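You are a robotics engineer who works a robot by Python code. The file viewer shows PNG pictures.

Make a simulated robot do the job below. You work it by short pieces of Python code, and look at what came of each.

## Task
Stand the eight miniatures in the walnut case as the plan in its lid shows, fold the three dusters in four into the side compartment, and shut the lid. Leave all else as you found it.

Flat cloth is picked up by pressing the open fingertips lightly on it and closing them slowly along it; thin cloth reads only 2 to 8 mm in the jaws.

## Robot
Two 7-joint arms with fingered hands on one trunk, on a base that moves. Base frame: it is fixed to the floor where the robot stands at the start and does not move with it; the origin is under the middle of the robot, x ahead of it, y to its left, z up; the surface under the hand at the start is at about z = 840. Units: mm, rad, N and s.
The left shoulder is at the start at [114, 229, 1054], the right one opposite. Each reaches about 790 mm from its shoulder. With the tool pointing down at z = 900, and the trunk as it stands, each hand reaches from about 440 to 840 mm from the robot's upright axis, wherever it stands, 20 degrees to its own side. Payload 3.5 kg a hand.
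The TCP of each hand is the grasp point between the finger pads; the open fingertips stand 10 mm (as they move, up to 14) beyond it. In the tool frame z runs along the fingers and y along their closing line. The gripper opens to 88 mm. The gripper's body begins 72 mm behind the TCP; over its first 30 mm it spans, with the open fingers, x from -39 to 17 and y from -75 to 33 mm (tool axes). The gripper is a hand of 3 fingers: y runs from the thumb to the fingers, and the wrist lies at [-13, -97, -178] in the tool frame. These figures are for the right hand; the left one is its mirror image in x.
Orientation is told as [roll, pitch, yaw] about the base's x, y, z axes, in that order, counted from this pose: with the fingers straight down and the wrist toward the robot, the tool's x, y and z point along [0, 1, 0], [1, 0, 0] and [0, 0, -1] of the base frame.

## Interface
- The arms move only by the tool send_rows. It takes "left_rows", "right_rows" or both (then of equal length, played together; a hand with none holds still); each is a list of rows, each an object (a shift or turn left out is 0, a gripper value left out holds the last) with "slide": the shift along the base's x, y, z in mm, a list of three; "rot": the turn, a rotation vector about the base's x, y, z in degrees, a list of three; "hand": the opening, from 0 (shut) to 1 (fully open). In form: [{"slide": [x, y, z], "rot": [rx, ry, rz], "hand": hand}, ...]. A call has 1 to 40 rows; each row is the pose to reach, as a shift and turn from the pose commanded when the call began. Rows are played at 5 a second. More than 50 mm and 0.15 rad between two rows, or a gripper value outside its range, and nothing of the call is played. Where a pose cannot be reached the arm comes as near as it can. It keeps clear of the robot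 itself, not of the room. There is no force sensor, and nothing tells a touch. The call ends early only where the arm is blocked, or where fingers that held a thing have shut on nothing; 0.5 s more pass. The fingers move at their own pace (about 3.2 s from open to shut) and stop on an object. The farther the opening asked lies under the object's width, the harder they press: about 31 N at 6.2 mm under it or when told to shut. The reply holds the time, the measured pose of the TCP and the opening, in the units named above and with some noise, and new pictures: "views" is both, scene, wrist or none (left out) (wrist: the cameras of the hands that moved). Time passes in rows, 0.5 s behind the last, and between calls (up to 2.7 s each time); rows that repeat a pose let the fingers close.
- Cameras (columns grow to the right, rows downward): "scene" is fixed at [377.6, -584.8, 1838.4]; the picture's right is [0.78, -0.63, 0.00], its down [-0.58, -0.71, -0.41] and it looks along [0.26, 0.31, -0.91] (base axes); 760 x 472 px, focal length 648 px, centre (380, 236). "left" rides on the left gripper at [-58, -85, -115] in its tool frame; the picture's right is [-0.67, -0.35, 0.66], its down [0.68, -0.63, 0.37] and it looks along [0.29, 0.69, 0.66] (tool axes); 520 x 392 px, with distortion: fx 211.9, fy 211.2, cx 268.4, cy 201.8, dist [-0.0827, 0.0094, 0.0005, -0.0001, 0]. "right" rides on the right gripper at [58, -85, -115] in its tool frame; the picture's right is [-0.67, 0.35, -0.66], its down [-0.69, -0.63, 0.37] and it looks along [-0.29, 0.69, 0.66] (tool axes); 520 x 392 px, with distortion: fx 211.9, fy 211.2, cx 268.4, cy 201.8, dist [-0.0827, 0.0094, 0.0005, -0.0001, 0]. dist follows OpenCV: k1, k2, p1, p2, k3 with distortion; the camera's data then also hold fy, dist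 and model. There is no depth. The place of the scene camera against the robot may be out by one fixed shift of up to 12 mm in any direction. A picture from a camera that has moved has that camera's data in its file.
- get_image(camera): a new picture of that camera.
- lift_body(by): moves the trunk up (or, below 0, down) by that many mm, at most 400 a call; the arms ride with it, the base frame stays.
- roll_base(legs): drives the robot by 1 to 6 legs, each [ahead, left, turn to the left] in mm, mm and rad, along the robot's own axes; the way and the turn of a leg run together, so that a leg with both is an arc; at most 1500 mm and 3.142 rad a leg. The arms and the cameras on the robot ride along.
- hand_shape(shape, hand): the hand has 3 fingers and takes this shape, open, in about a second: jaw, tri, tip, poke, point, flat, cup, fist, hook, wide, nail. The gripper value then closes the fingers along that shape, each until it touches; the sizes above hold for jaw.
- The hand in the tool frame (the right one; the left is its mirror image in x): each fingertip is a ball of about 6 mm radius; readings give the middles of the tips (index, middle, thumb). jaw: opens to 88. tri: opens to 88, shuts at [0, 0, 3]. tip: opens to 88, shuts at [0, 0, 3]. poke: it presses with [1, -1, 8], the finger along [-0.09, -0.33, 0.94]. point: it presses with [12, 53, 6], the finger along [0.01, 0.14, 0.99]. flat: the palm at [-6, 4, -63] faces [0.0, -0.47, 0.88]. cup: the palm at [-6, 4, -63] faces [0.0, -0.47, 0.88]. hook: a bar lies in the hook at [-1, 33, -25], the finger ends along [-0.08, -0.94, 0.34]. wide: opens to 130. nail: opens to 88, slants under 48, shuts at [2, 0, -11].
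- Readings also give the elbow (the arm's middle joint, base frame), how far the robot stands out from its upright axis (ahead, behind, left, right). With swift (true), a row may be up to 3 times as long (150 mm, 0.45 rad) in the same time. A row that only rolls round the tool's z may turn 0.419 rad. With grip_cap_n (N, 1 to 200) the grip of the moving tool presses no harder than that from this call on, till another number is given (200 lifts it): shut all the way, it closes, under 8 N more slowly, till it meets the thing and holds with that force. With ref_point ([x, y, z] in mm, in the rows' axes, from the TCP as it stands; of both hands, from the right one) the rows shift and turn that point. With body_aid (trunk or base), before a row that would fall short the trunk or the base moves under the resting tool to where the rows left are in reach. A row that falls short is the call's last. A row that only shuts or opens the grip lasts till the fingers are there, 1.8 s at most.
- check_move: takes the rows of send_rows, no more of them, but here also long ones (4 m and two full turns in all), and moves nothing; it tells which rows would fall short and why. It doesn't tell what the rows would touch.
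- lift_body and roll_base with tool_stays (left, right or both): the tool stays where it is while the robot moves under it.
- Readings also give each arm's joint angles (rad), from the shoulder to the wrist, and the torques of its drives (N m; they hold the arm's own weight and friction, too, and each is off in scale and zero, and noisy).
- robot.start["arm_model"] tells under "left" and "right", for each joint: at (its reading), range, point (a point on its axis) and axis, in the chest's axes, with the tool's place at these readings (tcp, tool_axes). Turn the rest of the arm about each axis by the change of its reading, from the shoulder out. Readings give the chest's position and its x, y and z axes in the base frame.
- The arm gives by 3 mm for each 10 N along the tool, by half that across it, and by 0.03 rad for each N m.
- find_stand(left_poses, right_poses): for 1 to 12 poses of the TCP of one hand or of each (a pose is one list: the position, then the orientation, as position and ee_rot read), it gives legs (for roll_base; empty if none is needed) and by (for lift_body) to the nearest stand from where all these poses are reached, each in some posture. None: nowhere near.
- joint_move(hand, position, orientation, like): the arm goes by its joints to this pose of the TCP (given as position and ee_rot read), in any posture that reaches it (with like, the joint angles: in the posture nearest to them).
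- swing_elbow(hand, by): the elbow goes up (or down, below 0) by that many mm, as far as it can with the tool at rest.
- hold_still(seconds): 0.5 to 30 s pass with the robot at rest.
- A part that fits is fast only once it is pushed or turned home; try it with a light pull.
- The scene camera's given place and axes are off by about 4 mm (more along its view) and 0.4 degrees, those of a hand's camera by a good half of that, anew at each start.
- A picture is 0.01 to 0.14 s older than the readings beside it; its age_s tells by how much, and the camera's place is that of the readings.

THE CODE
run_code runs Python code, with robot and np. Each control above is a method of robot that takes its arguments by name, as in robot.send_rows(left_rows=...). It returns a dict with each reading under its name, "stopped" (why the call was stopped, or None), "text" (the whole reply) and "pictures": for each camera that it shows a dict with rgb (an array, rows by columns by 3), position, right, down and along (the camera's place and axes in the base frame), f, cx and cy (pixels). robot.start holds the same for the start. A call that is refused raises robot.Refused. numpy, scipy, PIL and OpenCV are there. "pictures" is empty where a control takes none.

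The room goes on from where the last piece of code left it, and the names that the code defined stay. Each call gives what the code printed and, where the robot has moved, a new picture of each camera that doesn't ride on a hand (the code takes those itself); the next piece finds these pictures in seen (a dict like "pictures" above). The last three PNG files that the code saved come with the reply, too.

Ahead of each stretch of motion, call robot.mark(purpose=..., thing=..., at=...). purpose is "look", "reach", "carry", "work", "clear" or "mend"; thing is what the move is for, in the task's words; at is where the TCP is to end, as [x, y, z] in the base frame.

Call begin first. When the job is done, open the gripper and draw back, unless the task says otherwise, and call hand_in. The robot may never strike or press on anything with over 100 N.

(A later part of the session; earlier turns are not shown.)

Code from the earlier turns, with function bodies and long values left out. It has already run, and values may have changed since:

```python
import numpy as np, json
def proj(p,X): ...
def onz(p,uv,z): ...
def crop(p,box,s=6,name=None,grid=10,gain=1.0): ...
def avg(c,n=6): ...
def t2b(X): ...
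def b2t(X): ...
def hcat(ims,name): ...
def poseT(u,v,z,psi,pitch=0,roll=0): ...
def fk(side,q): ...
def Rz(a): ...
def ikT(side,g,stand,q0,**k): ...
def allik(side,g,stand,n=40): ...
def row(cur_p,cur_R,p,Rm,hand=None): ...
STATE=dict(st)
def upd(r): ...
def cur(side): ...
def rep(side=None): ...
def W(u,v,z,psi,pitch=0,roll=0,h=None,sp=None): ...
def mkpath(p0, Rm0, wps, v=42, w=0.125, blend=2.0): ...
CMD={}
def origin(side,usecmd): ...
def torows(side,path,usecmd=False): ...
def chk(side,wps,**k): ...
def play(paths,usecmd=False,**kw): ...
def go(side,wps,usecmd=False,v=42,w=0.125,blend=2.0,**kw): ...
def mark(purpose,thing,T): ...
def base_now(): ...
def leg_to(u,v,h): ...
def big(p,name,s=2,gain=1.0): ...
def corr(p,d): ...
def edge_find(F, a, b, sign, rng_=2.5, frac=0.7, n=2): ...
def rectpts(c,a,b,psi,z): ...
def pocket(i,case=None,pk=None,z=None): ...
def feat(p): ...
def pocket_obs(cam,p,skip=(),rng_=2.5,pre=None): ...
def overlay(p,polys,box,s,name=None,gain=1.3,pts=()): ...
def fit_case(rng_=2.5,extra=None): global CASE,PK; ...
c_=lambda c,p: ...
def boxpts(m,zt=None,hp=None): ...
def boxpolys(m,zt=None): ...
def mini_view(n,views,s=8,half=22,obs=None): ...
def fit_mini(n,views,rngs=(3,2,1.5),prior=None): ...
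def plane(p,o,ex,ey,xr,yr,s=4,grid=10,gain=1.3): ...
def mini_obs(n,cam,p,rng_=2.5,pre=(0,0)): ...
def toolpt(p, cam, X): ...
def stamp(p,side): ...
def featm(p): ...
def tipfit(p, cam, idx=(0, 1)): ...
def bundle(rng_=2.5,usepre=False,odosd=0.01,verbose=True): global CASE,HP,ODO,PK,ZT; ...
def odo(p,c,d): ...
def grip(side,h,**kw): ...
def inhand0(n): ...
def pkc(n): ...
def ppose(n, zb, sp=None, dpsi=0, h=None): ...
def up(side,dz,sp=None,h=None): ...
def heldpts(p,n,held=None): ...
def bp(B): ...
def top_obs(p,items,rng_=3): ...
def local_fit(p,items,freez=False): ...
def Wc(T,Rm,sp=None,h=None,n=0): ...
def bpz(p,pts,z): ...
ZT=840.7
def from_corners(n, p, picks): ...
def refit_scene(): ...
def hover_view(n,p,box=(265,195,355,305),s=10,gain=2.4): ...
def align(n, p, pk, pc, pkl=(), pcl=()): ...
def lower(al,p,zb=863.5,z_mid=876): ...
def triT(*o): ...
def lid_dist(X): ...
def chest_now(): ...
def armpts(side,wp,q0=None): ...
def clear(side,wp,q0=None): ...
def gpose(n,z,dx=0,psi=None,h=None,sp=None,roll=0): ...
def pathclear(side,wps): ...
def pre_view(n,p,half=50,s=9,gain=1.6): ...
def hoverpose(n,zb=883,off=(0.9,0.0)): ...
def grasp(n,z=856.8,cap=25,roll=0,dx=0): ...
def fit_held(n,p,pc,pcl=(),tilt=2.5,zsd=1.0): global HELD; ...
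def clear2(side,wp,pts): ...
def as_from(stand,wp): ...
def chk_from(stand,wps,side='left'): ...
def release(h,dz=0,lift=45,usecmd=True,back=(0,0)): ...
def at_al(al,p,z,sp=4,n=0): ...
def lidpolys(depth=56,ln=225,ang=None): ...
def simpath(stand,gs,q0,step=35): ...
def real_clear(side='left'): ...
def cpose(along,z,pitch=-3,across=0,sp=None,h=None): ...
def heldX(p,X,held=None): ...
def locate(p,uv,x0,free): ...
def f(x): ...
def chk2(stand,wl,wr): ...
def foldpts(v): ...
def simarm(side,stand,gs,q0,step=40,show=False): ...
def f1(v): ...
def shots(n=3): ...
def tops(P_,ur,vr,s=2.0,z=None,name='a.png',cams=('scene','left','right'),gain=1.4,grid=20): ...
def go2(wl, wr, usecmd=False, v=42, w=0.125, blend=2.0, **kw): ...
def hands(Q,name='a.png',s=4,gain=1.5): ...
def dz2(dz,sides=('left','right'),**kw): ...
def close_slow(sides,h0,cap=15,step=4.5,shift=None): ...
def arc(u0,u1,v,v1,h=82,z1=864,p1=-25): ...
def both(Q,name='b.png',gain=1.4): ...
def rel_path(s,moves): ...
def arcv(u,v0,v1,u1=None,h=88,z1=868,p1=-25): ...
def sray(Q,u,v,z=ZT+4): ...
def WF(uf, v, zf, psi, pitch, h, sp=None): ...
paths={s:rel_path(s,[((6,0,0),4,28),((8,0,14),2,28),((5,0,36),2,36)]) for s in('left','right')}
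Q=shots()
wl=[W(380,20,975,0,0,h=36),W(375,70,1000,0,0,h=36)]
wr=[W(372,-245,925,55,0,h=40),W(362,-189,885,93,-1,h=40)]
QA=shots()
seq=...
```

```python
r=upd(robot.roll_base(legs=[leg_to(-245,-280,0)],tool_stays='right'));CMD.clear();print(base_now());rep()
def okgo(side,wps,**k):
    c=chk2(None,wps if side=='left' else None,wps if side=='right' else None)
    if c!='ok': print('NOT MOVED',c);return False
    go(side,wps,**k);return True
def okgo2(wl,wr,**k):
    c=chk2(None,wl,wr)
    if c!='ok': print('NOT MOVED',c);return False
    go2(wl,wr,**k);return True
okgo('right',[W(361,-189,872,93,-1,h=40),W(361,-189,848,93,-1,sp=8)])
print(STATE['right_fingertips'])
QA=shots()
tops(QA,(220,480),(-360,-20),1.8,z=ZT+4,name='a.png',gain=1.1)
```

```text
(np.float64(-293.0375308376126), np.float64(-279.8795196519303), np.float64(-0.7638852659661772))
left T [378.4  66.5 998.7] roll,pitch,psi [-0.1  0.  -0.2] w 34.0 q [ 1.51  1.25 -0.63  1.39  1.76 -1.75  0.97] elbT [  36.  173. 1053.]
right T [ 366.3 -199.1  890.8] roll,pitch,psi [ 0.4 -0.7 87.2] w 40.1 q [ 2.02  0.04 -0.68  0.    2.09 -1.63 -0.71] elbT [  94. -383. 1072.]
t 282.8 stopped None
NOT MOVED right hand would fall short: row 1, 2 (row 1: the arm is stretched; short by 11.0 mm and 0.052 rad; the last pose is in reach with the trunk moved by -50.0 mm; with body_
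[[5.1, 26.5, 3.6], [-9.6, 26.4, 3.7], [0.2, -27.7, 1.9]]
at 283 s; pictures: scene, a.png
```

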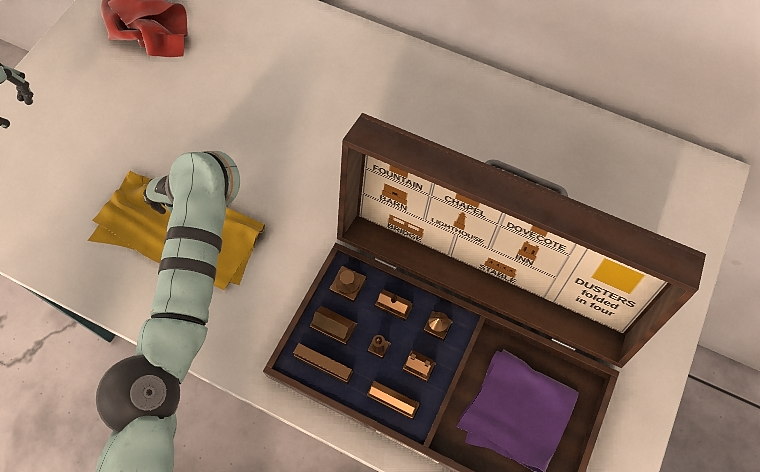

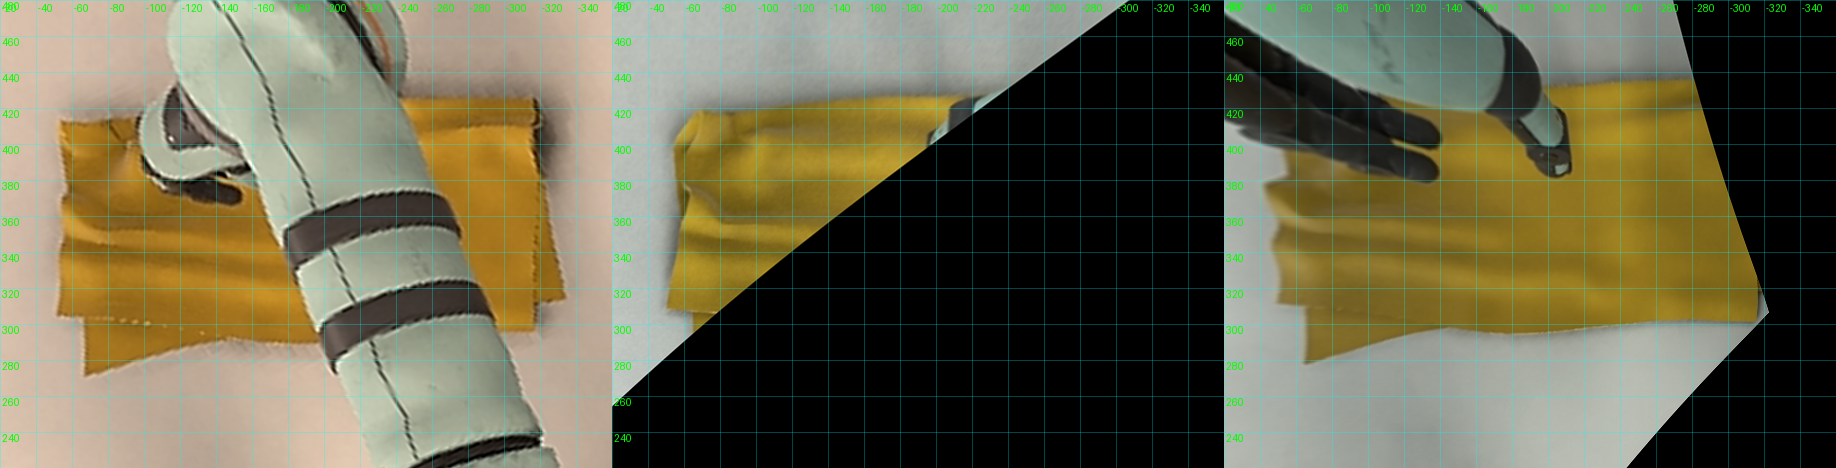

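```python
print(r['text'][-500:]); 
r=upd(robot.roll_base(legs=[leg_to(-245,-280,0)]));CMD.clear();print(base_now());rep()
okgo('right',[W(361,-189,880,93,-1,h=40,sp=20),W(361,-189,866,93,-1,h=40,sp=10)])
print(STATE['right_fingertips'])
QA=shots()
tops(QA,(220,480),(-360,-20),1.8,z=ZT+4,name='a.png',gain=1.1)
```

```text
, 3.6], [-9.6, 26.4, 3.7], [0.2, -27.7, 1.9]]
right_joint angles: [2.019, 0.037, -0.675, 0.003, 2.087, -1.63, -0.709]
right_joint torques: [16.45, 5.0, 0.96, 2.61, 0.34, 0.21, 0.04]
right_elbow: [246.9, -307.0, 1072.0]
trunk travel left (down, up): [-118.0, 337.0]
robot x, y, heading: [-147.3, -377.5, 0.423]
stands out: [730.0, 260.0, 530.0, 310.0]
chest position: [-92.1, -350.4, 1029.8]
chest axes: [[0.8701, 0.392, -0.2988], [-0.4112, 0.9116, -0.0016], [0.2717, 0.1243, 0.9543]]
cut short: leg 1
(np.float64(-247.80690276986255), np.float64(-279.896389650899), np.float64(0.2674387652693042))
left T [420.7  75.8 999.6] roll,pitch,psi [-0.1 -0.1  0.6] w 34.0 q [ 1.51  1.25 -0.63  1.4   1.76 -1.75  0.97] elbT [  77.  177. 1053.]
right T [ 413.  -190.2  891.4] roll,pitch,psi [ 0.4 -0.7 88. ] w 40.1 q [ 2.02  0.04 -0.68  0.    2.09 -1.63 -0.71] elbT [ 143. -377. 1073.]
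t 284.3 stopped None
NOT MOVED right hand would fall short: row 1, 2 (row 1: joint 4 at its end (1 is at the shoulder); short by 52.0 mm and 0.087 rad; another posture of the arm reaches the last pose;
[[5.1, 26.5, 3.6], [-9.6, 26.4, 3.7], [0.2, -27.7, 1.9]]
at 284 s; pictures: scene, a.png
```

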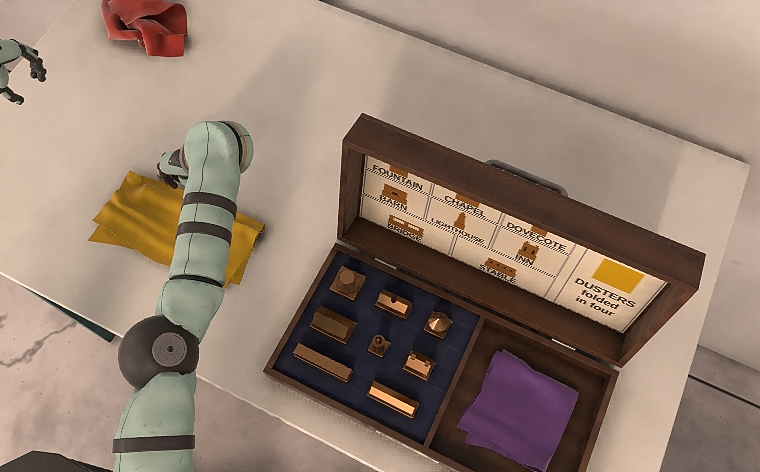

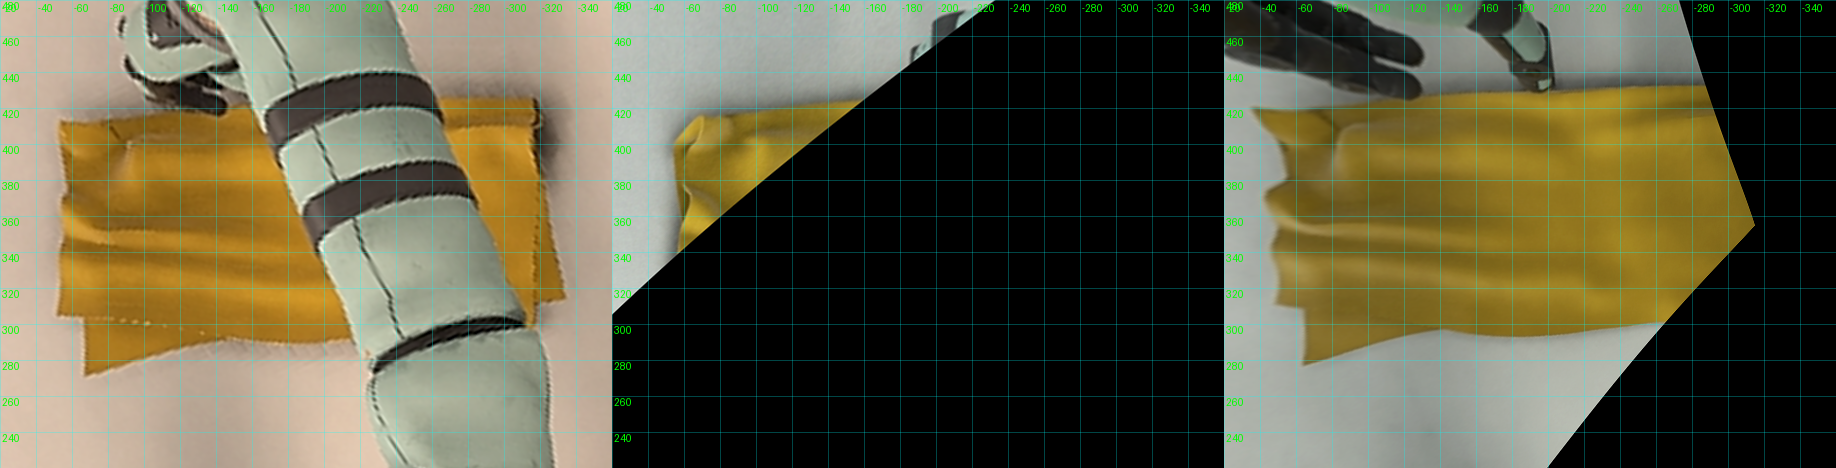

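```python
import builtins
tw=W(361,-189,905,93,-1)
q_now=np.array(STATE['right_joint angles'])
c,Cm=chest_now()
for q0 in ([1.62,0.6,-1.0,1.33,2.1,-1.46,-0.15],[1.85,0.35,-0.85,0.9,2.1,-1.55,-0.4]):
    q,e,m,pts=armpts('right',tw,np.array(q0));print(q.round(2),e,m,pts[3].round())
    for t in np.linspace(0,1,6):
        o=fk('right',q_now+(q-q_now)*t)
        print('   ',b2t(Cm@o[0]+c).round())
```

```text
[ 1.72  0.32 -0.75  0.93  2.08 -1.67 -0.24] 0.03189809263552222 0.721962491017614 [ 176. -477. 1005.]
    [ 410. -189.  895.]
    [ 411. -184.  902.]
    [ 406. -182.  907.]
    [ 396. -182.  909.]
    [ 381. -184.  908.]
    [ 361. -189.  905.]
[ 1.71  0.31 -0.71  0.93  2.06 -1.7  -0.23] 0.026503191812032038 0.7095818955069844 [ 175. -475. 1002.]
    [ 410. -189.  895.]
    [ 409. -183.  900.]
    [ 404. -181.  904.]
    [ 394. -181.  907.]
    [ 380. -184.  907.]
    [ 361. -189.  905.]
at 284 s; pictures: none, as the robot has not moved
```

```python
ps=poseT(361,-189,900,93,-1)
r=upd(robot.joint_move(hand='right',position=[float(x) for x in ps[:3]],orientation=[float(x) for x in ps[3:]],like=[1.72,0.32,-0.75,0.93,2.08,-1.67,-0.24]));CMD.clear();rep('right')
okgo('right',[W(361,-189,868,93,-1,h=40,sp=16),W(361,-189,848,93,-1,h=40,sp=8)])
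print(STATE['right_fingertips'])
QA=shots()
tops(QA,(220,480),(-360,-20),1.8,z=ZT+4,name='a.png',gain=1.1)
```

```text
right T [ 360.4 -189.4  899.5] roll,pitch,psi [ 0.1 -0.7 93.1] w 40.1 q [ 1.71  0.32 -0.74  0.95  2.06 -1.68 -0.22] elbT [ 173. -480. 1002.]
t 285.9 stopped None
right T [ 361.  -188.1  851.1] roll,pitch,psi [-0.1 -1.2 92.7] w 40.5 q [ 1.62  0.29 -0.75  0.96  1.98 -1.6  -0.3 ] elbT [ 169. -483.  972.]
t 287.8 stopped None
[[5.1, 26.5, 3.6], [-9.6, 26.4, 3.7], [-1.0, -27.3, 1.5]]
at 288 s; pictures: scene, a.png
```

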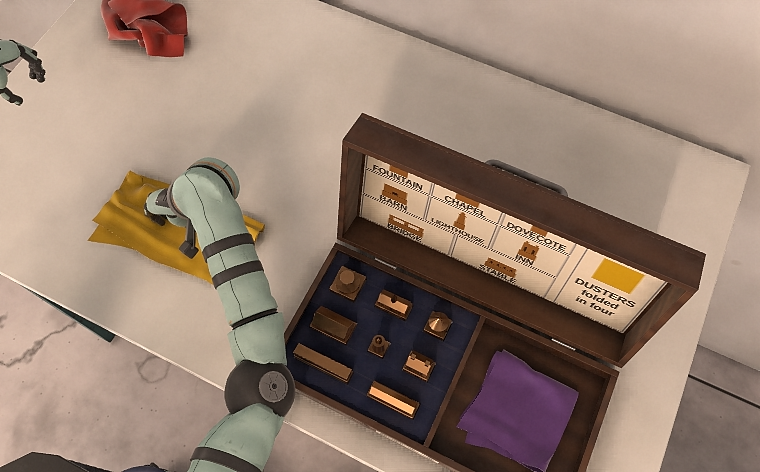

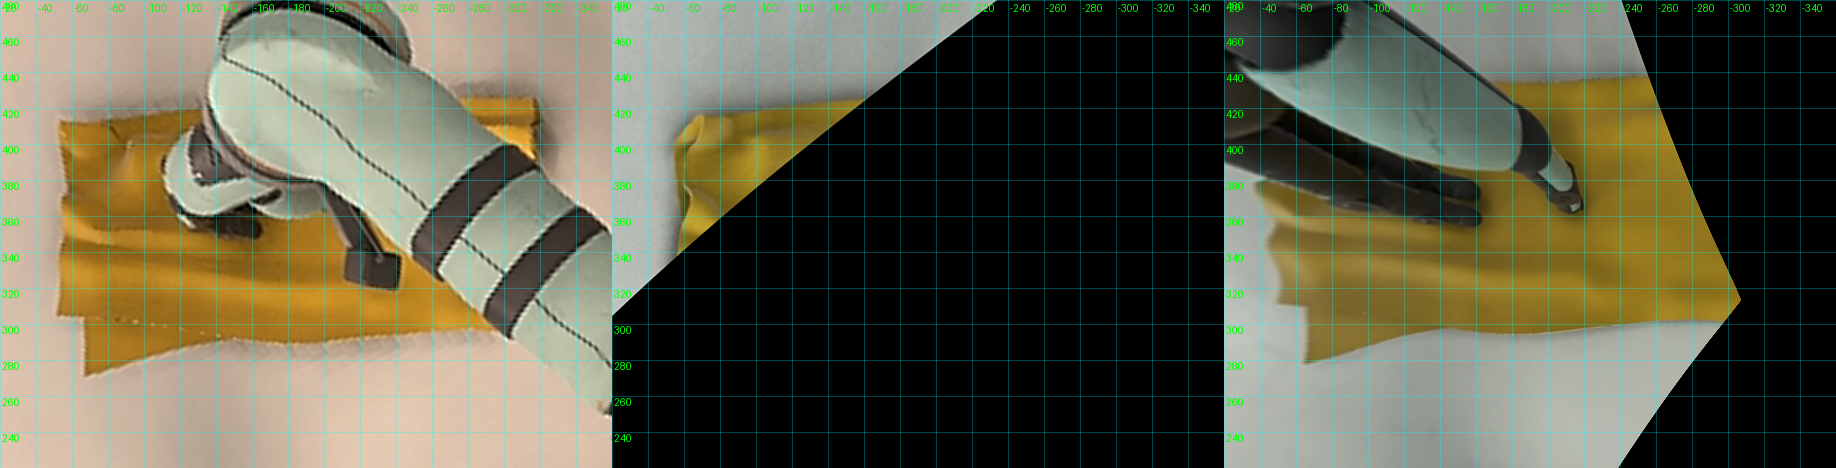

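```python
close_slow(['right'],40)
QB=shots()
tops(QB,(220,480),(-360,-20),1.8,z=ZT+4,name='a.png',gain=1.1)
big(QB['right'],'b.png',2,1.2)
```

```text
left T [420.8  75.3 999.4] roll,pitch,psi [-0.1 -0.   0.6] w 34.0 q [ 1.51  1.25 -0.63  1.39  1.76 -1.75  0.97] elbT [  78.  177. 1053.]
right T [ 360.9 -188.8  849.2] roll,pitch,psi [ 0.  -1.4 92.7] w 13.9 q [ 1.62  0.3  -0.75  0.96  1.98 -1.59 -0.3 ] elbT [ 168. -483.  970.]
t 290.6 stopped None
right [[4.1, 9.9, 1.7], [-9.1, 10.0, 1.8], [1.4, -2.6, -0.3]]
at 291 s; pictures: scene, a.png, b.png
```

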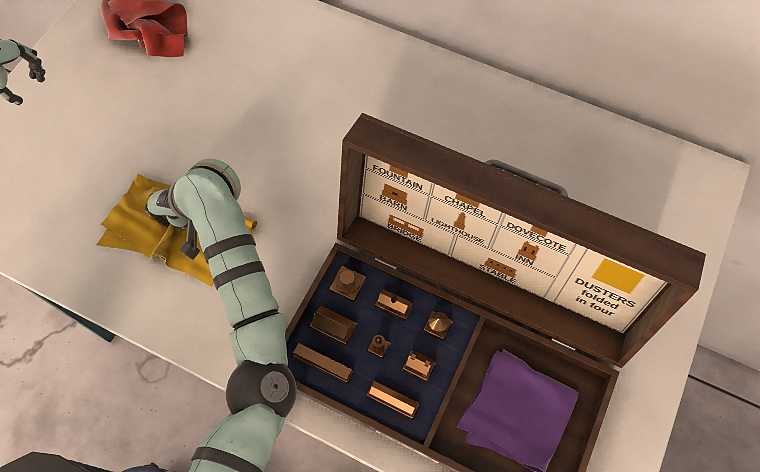

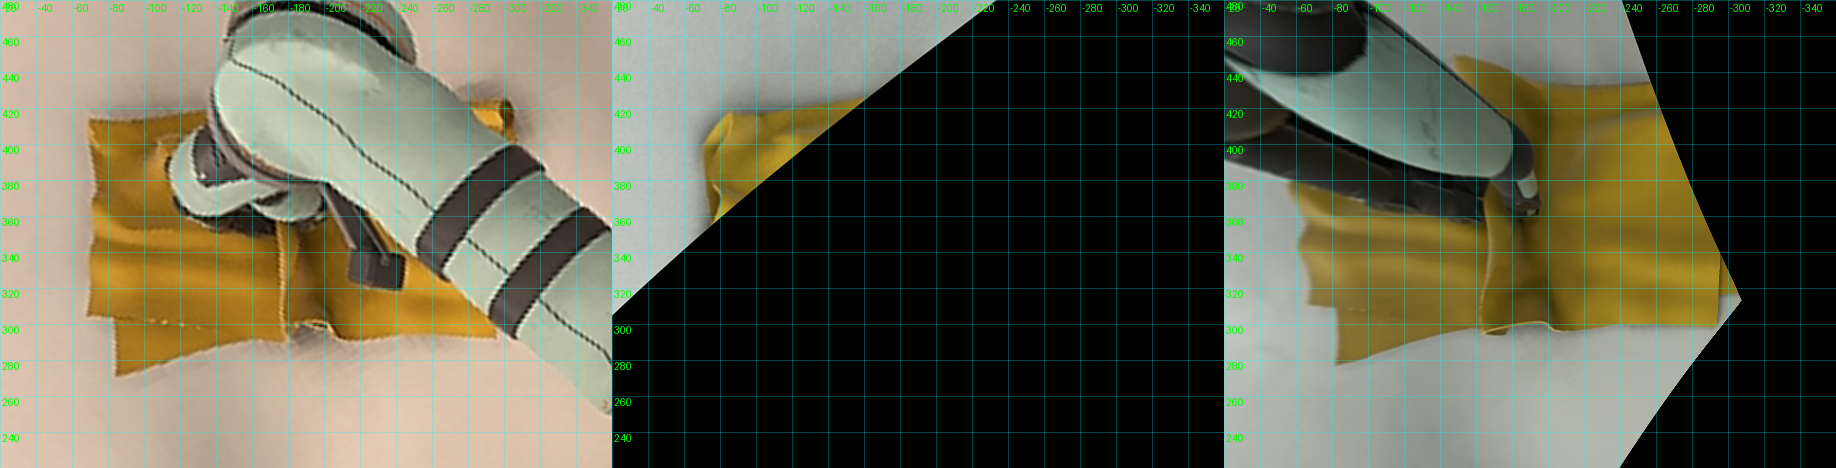

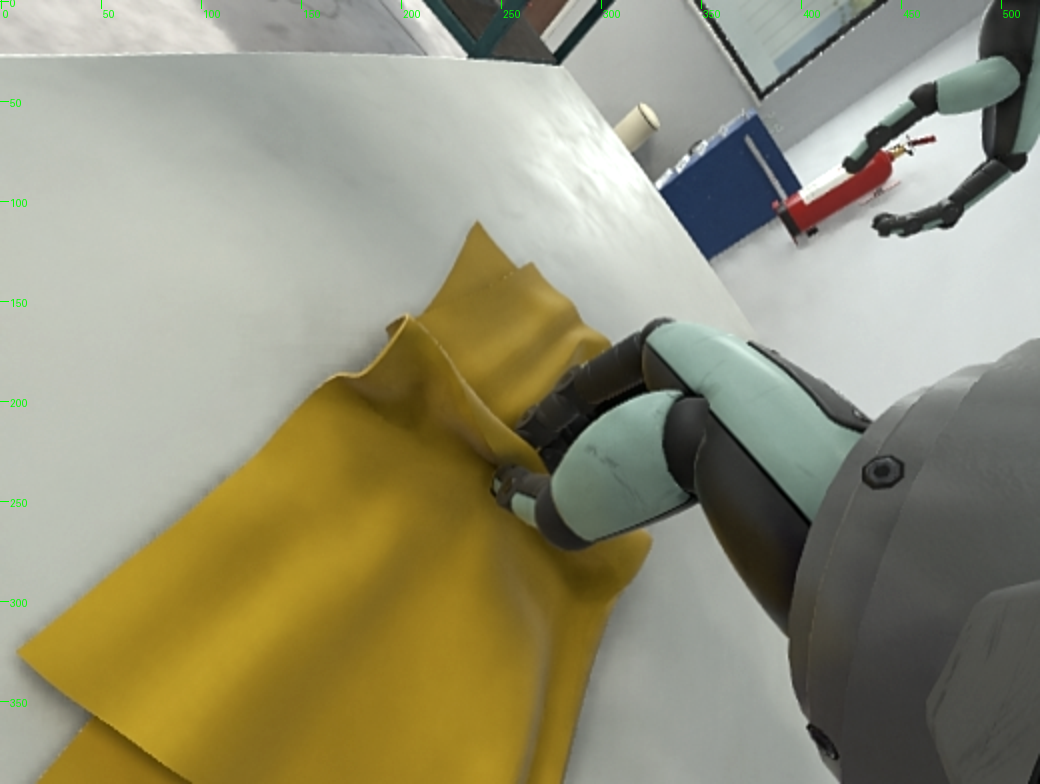

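```python
mark('carry','yellow duster',(372,-810,875))
okgo('right',[W(361,-189,870,93,0,sp=12),W(358,-192,940,92,0,sp=24),W(345,-230,1020,84,0,sp=28),W(325,-310,1070,72,0,sp=32)],usecmd=True)
Q=shots()
big(Q['right'],'a.png',2,1.2);crop(Q['scene'],(100,140,320,360),4,'b.png',10,1.2);print(STATE['right_fingertips'])
```

```text
right T [ 325.2 -309.5 1071.1] roll,pitch,psi [ 0.  -0.4 71.9] w 6.8 q [ 1.87  0.78 -0.72  1.39  2.29 -1.85  0.42] elbT [ 160. -599. 1089.]
t 293.6 stopped None
[[3.7, 10.4, 2.8], [-10.6, 8.3, 2.5], [0.7, -3.3, 2.1]]
at 295 s; pictures: scene, a.png, b.png
```

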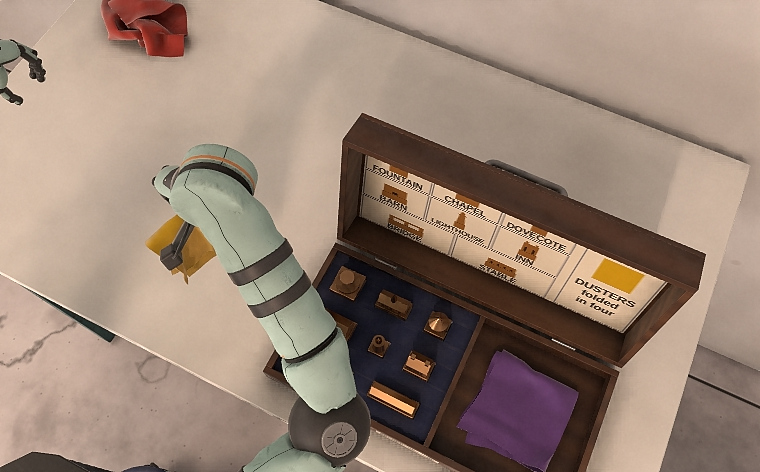

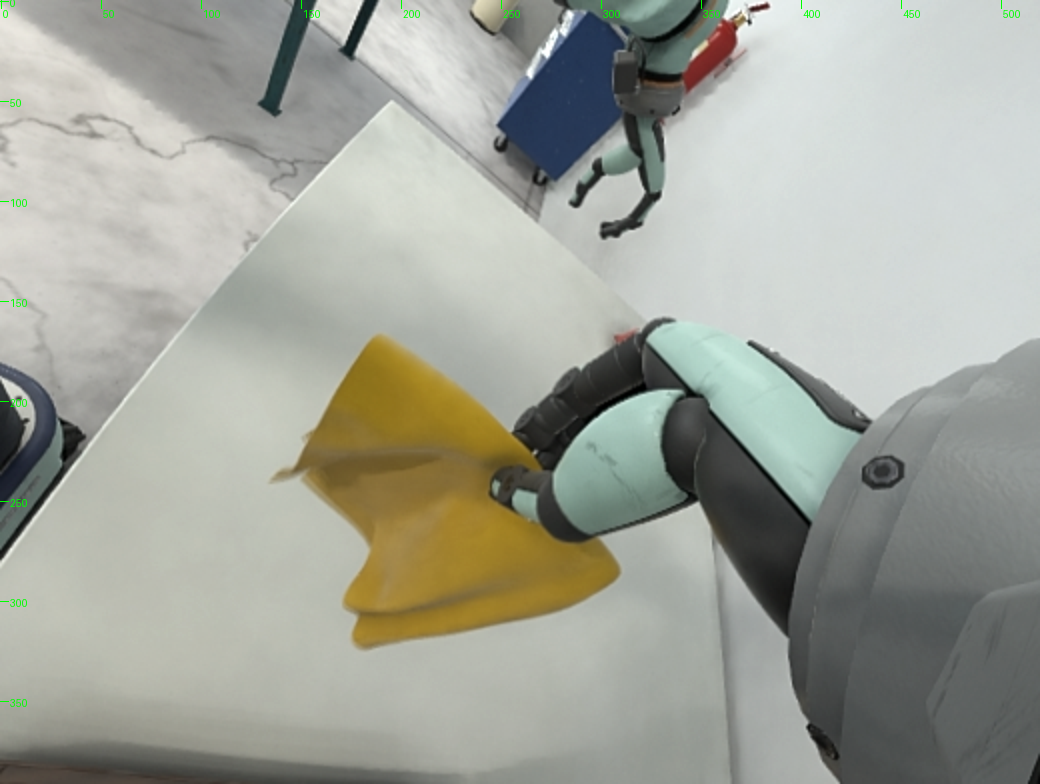

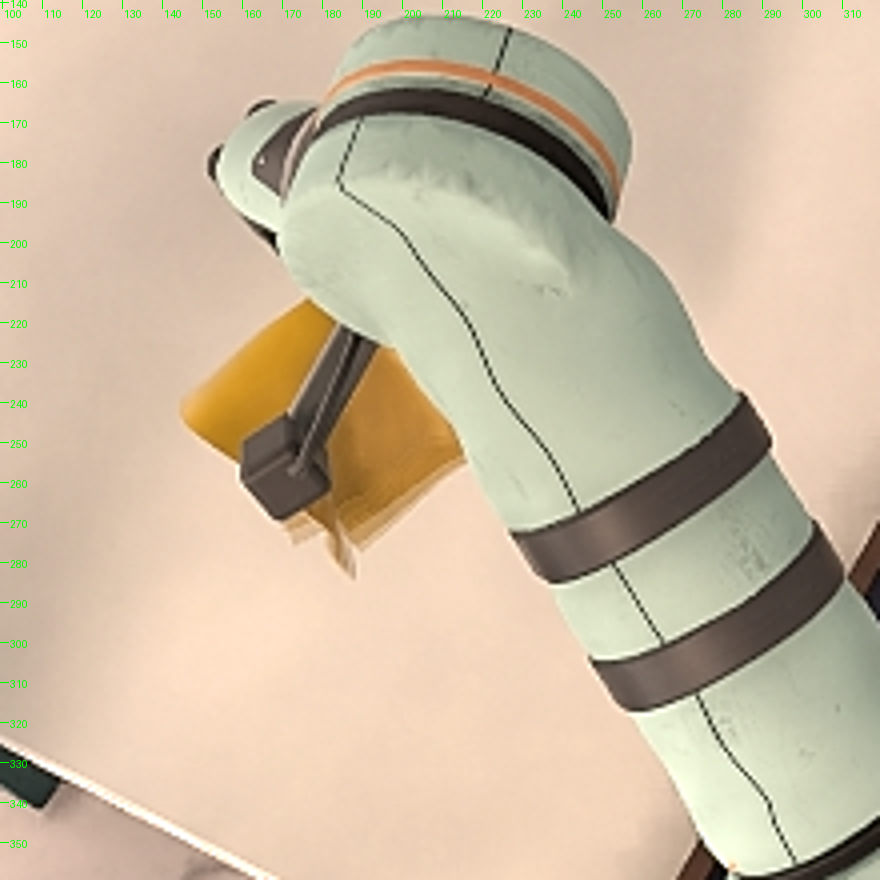

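```python
w3=[W(300,-420,1088,58,0,sp=32),W(272,-560,1088,36,0,sp=36),W(258,-740,1082,10,0,sp=36),W(254,-808,1055,0,0,sp=28),W(254,-810,1005,0,0,sp=20)]
okgo('right',w3,usecmd=True)
Q=shots()
R_=avg('right',3);S_=avg('scene',3)
crop(R_,(60,120,360,390),4,'a.png',20,1.5);crop(S_,(400,290,640,472),5,'b.png',10,1.5)
```

```text
right T [ 255.  -809.7 1006.1] roll,pitch,psi [-0.1 -0.3 -0.1] w 5.3 q [ 1.21  2.11 -0.86  1.63  2.33 -1.16  0.3 ] elbT [-131. -791. 1153.]
t 300.1 stopped None
at 301 s; pictures: scene, a.png, b.png
```

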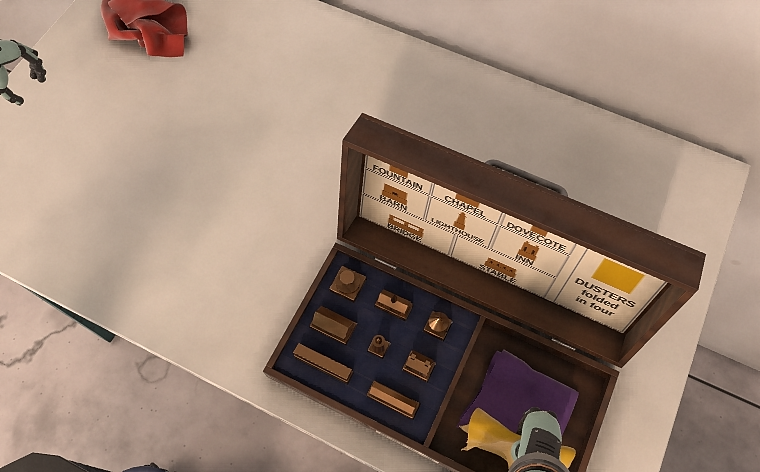

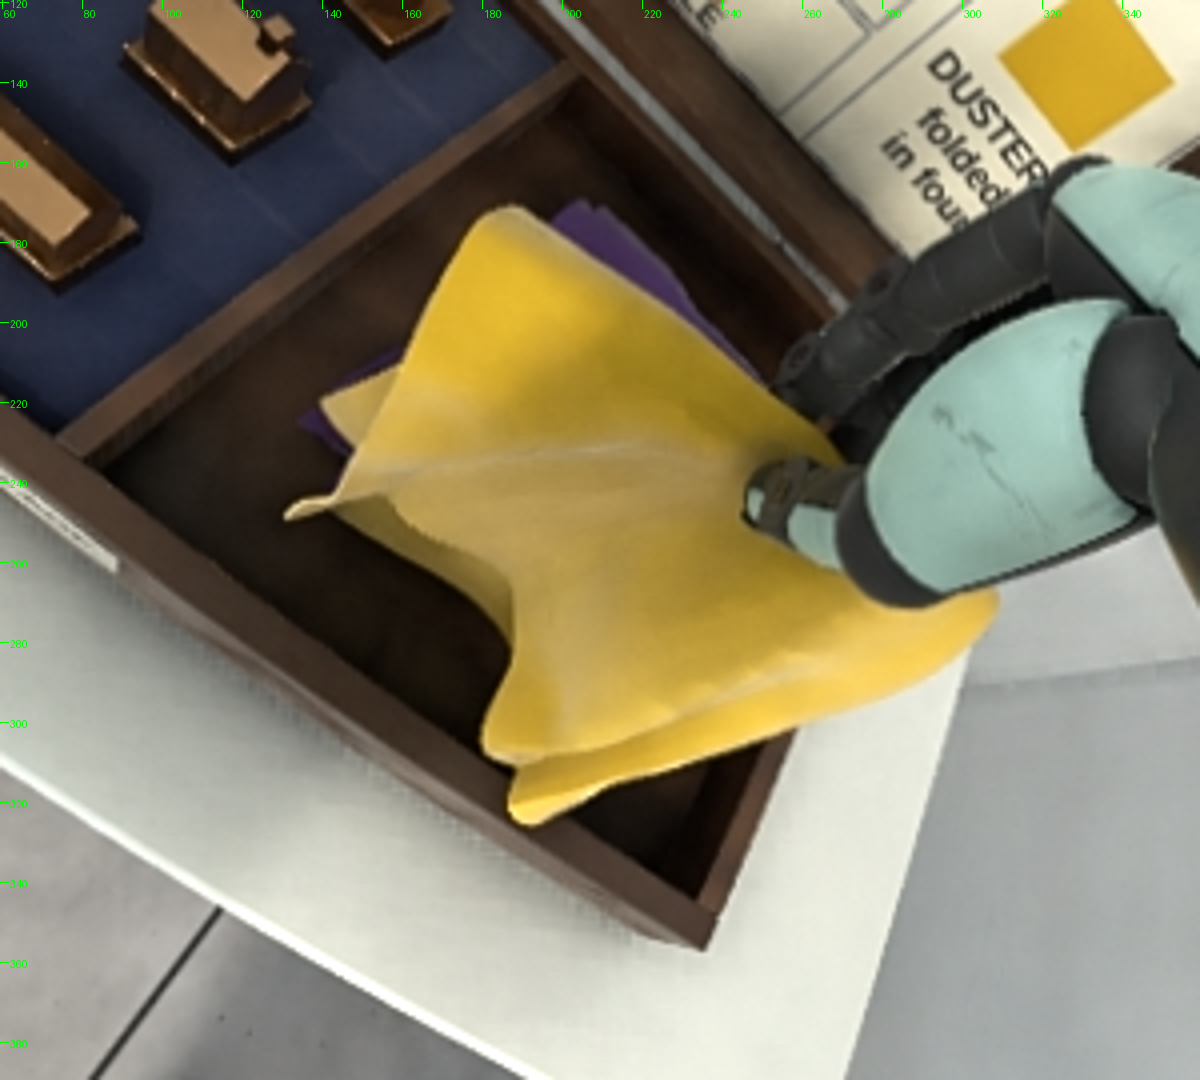

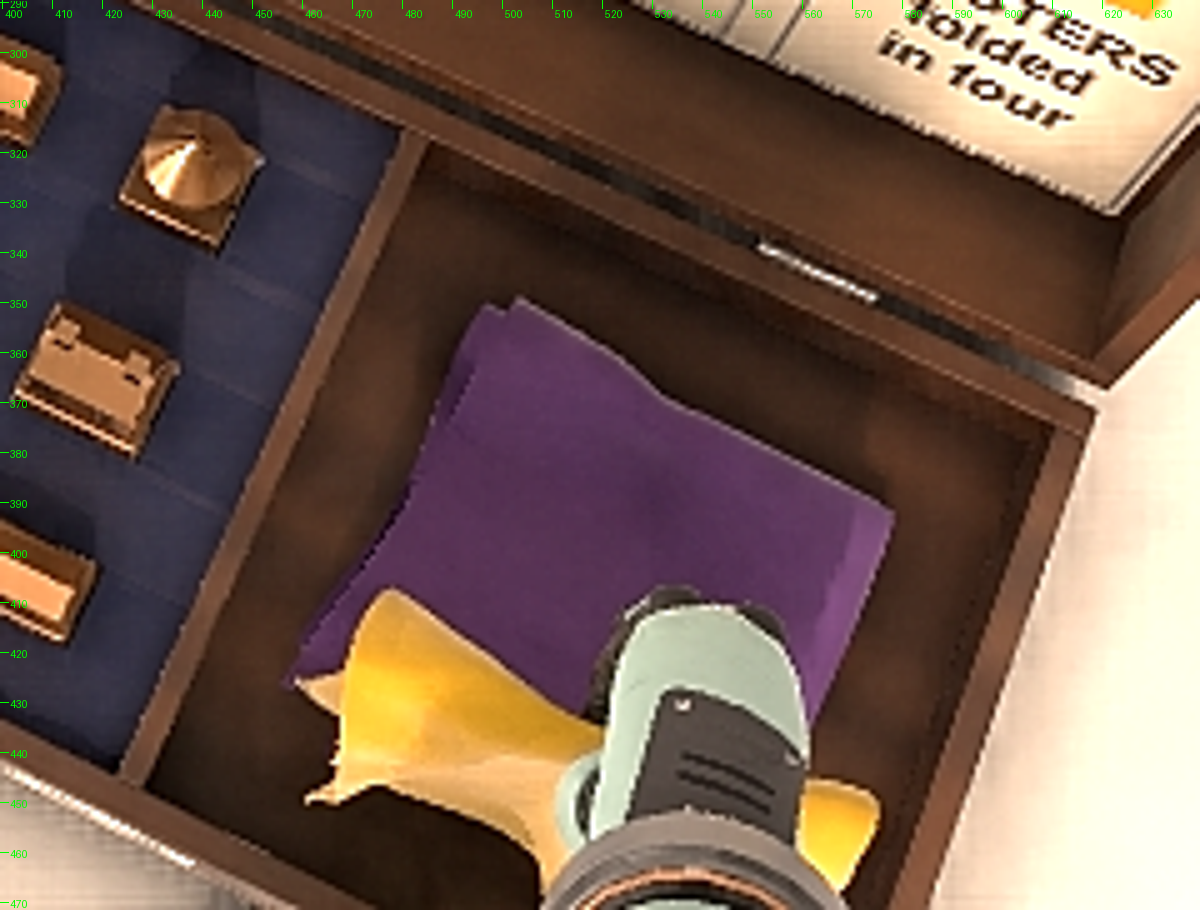

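```python
print(triT(('right',R_,(140,220)),('scene',S_,(459,426))))
print(triT(('right',R_,(131,248)),('scene',S_,(461,450))))
print(triT(('right',R_,(187,171)),('scene',S_,(478,407.5))))
print(triT(('right',R_,(309,270)),('scene',S_,(575,451))))
cs=c_('scene',S_);cr=c_('right',R_)
for p in ((300,-870,900),(280,-870,895),(260,-870,890),(300,-850,900),(300,-810,900),(280,-810,900),(210,-870,900),(220,-860,895)):
    print(p,np.round(proj(cs,t2b(p))),np.round(proj(cr,t2b(p))))
for z in (885,895,905,915): print(z,b2t(onz(cr,(190,325),z)).round(),b2t(onz(cr,(182,308),z)).round(),b2t(onz(cr,(186,275),z)).round())
```

```text
(array([ 259.7, -738.4,  888.6]), [0.9, 0.6])
(array([ 229.1, -752.3,  902. ]), [0.5, 0.3])
(array([ 273.2, -744. ,  988.5]), [2.4, 1.4])
(array([ 273. , -871.3, 1005. ]), [1.6, 1.2])
(300, -870, 900) [560. 441.] [249. 263.]
(280, -870, 895) [554. 455.] [240. 277.]
(260, -870, 890) [548. 469.] [230. 292.]
(300, -850, 900) [546. 434.] [238. 254.]
(300, -810, 900) [519. 421.] [214. 233.]
(280, -810, 900) [514. 435.] [206. 246.]
(210, -870, 900) [537. 504.] [213. 334.]
(220, -860, 895) [532. 494.] [209. 320.]
885 [ 208. -848.  885.] [ 217. -831.  885.] [ 246. -815.  885.]
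895 [ 206. -845.  895.] [ 215. -828.  895.] [ 243. -812.  895.]
905 [ 204. -841.  905.] [ 213. -825.  905.] [ 240. -810.  905.]
915 [ 203. -837.  915.] [ 211. -822.  915.] [ 236. -807.  915.]
at 301 s; pictures: none, as the robot has not moved
```

```python
w4=[W(244,-810,974,0,0,sp=16),W(280,-810,963,0,0,sp=18),W(322,-810,938,0,0,sp=20),W(355,-810,905,0,0,sp=18),W(373,-810,878,0,0,sp=14)]
okgo('right',w4,usecmd=True)
Q=shots()
crop(Q['right'],(20,110,360,392),4,'a.png',20,1.5);crop(Q['scene'],(400,290,640,472),5,'b.png',10,1.4)
```

```text
right T [ 373.5 -809.8  878.2] roll,pitch,psi [-0.  -0.3 -0.1] w 5.3 q [ 1.19  1.61 -0.87  1.28  1.97 -1.06  0.29] elbT [ -15. -794. 1058.]
t 304.3 stopped None
at 304 s; pictures: scene, a.png, b.png
```

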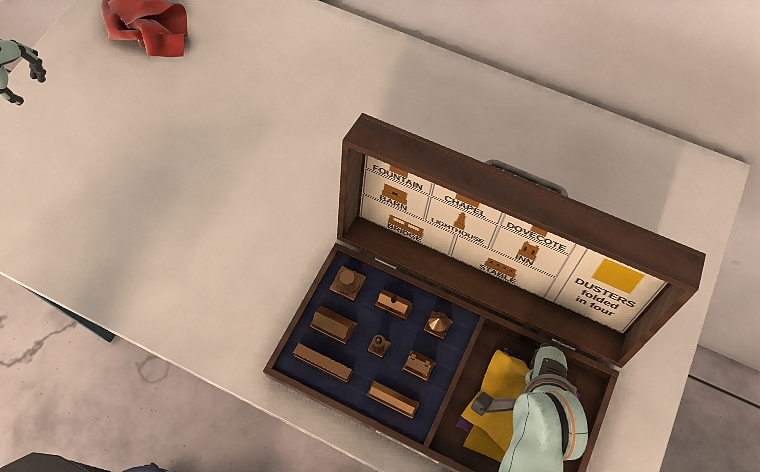

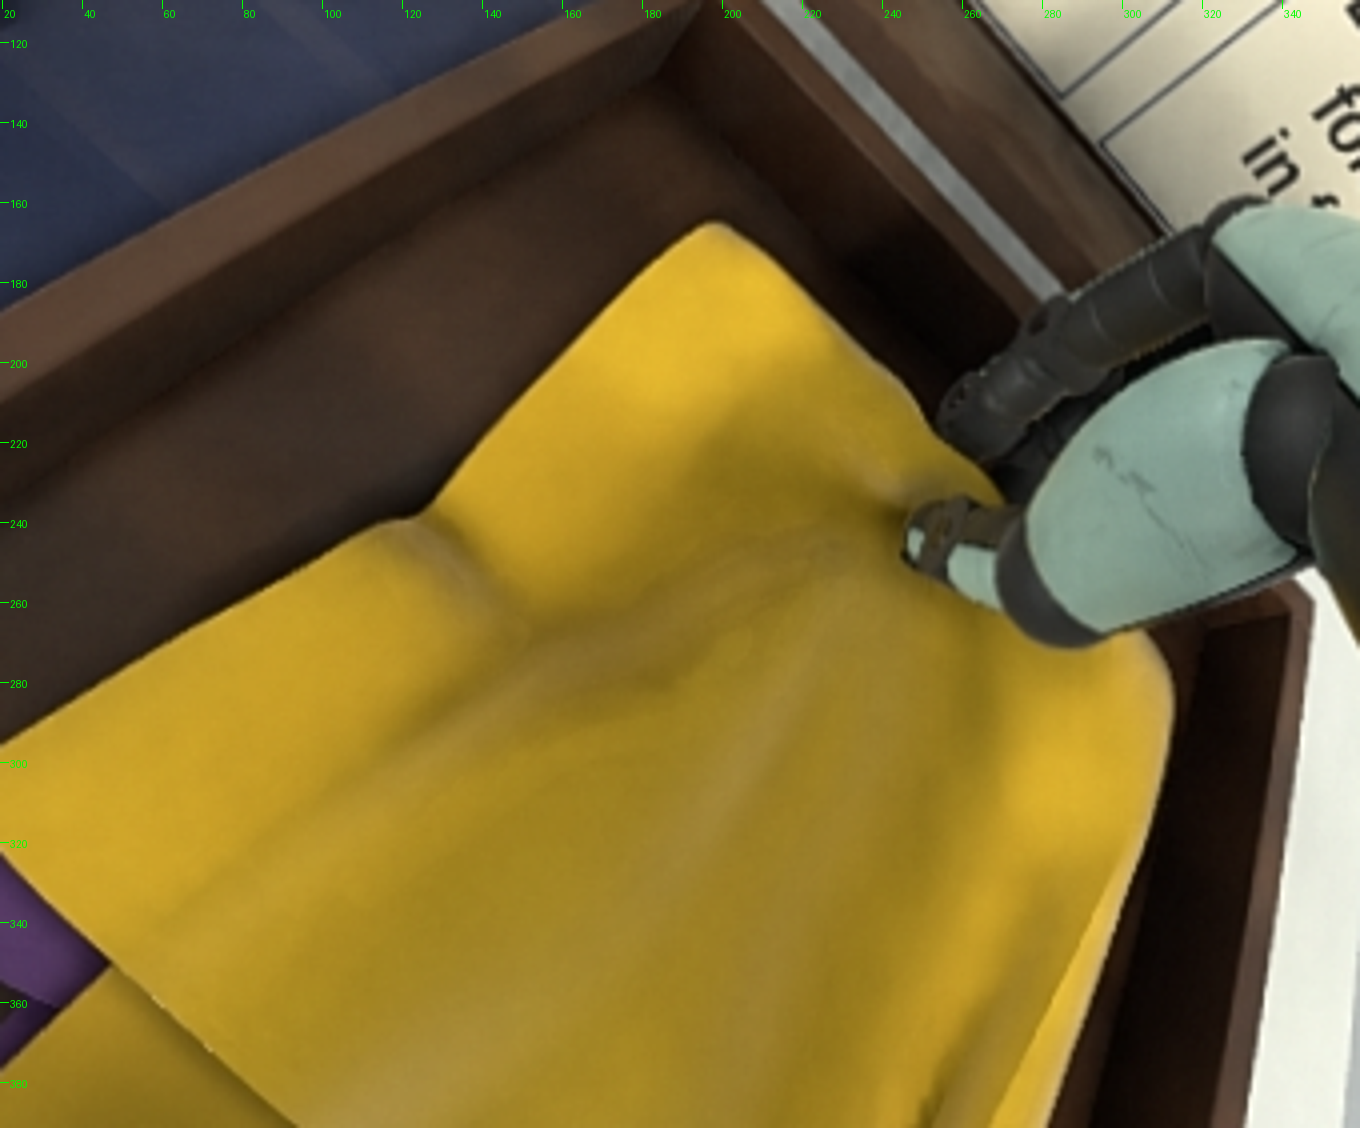

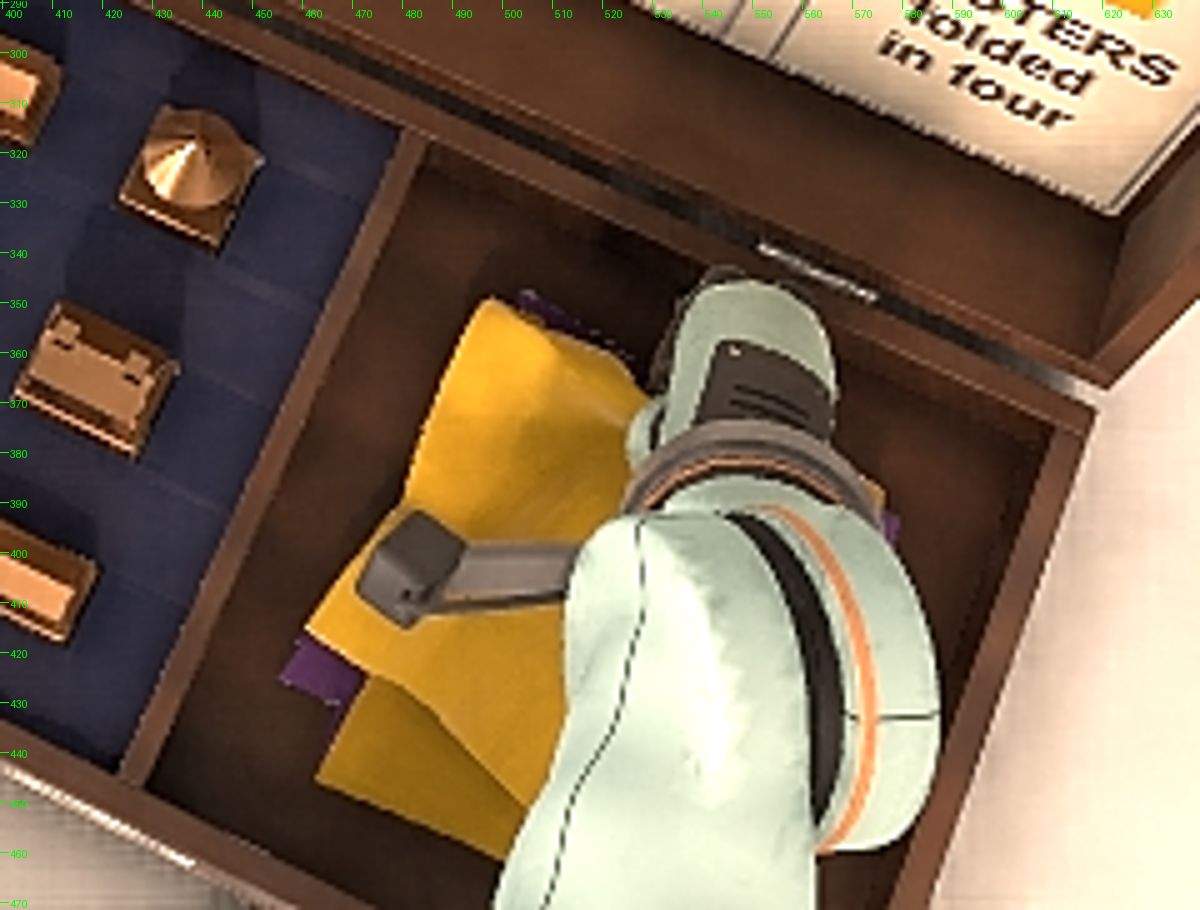

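```python
mark('clear','yellow duster',(310,-640,1010))
path=rel_path('right',[((3,0,-2),4,26),((3,0,14),2,26),((0,0,40),2,30)])
p,Rm,_=path[-1]
path+=mkpath(p,Rm,[W(355,-795,965,0,0,h=30),W(310,-660,1015,0,0,h=30)])
play({'right':path},True);rep('right')
Q=shots()
tops(Q,(190,450),(-930,-690),3,z=865,name='a.png',cams=('scene','right'),gain=1.3)
hcat([crop(Q['scene'],(420,310,620,472),5,None,10,1.4),crop(Q['right'],(180,220,360,392),5,None,10,1.6)],'b.png')
```

```text
right T [ 310.3 -659.5 1016. ] roll,pitch,psi [-0.1 -0.3 -0.1] w 29.6 q [ 1.52  1.75 -0.82  1.83  2.   -1.52  1.01] elbT [ -40. -792. 1112.]
t 308.4 stopped None
at 308 s; pictures: scene, a.png, b.png
```

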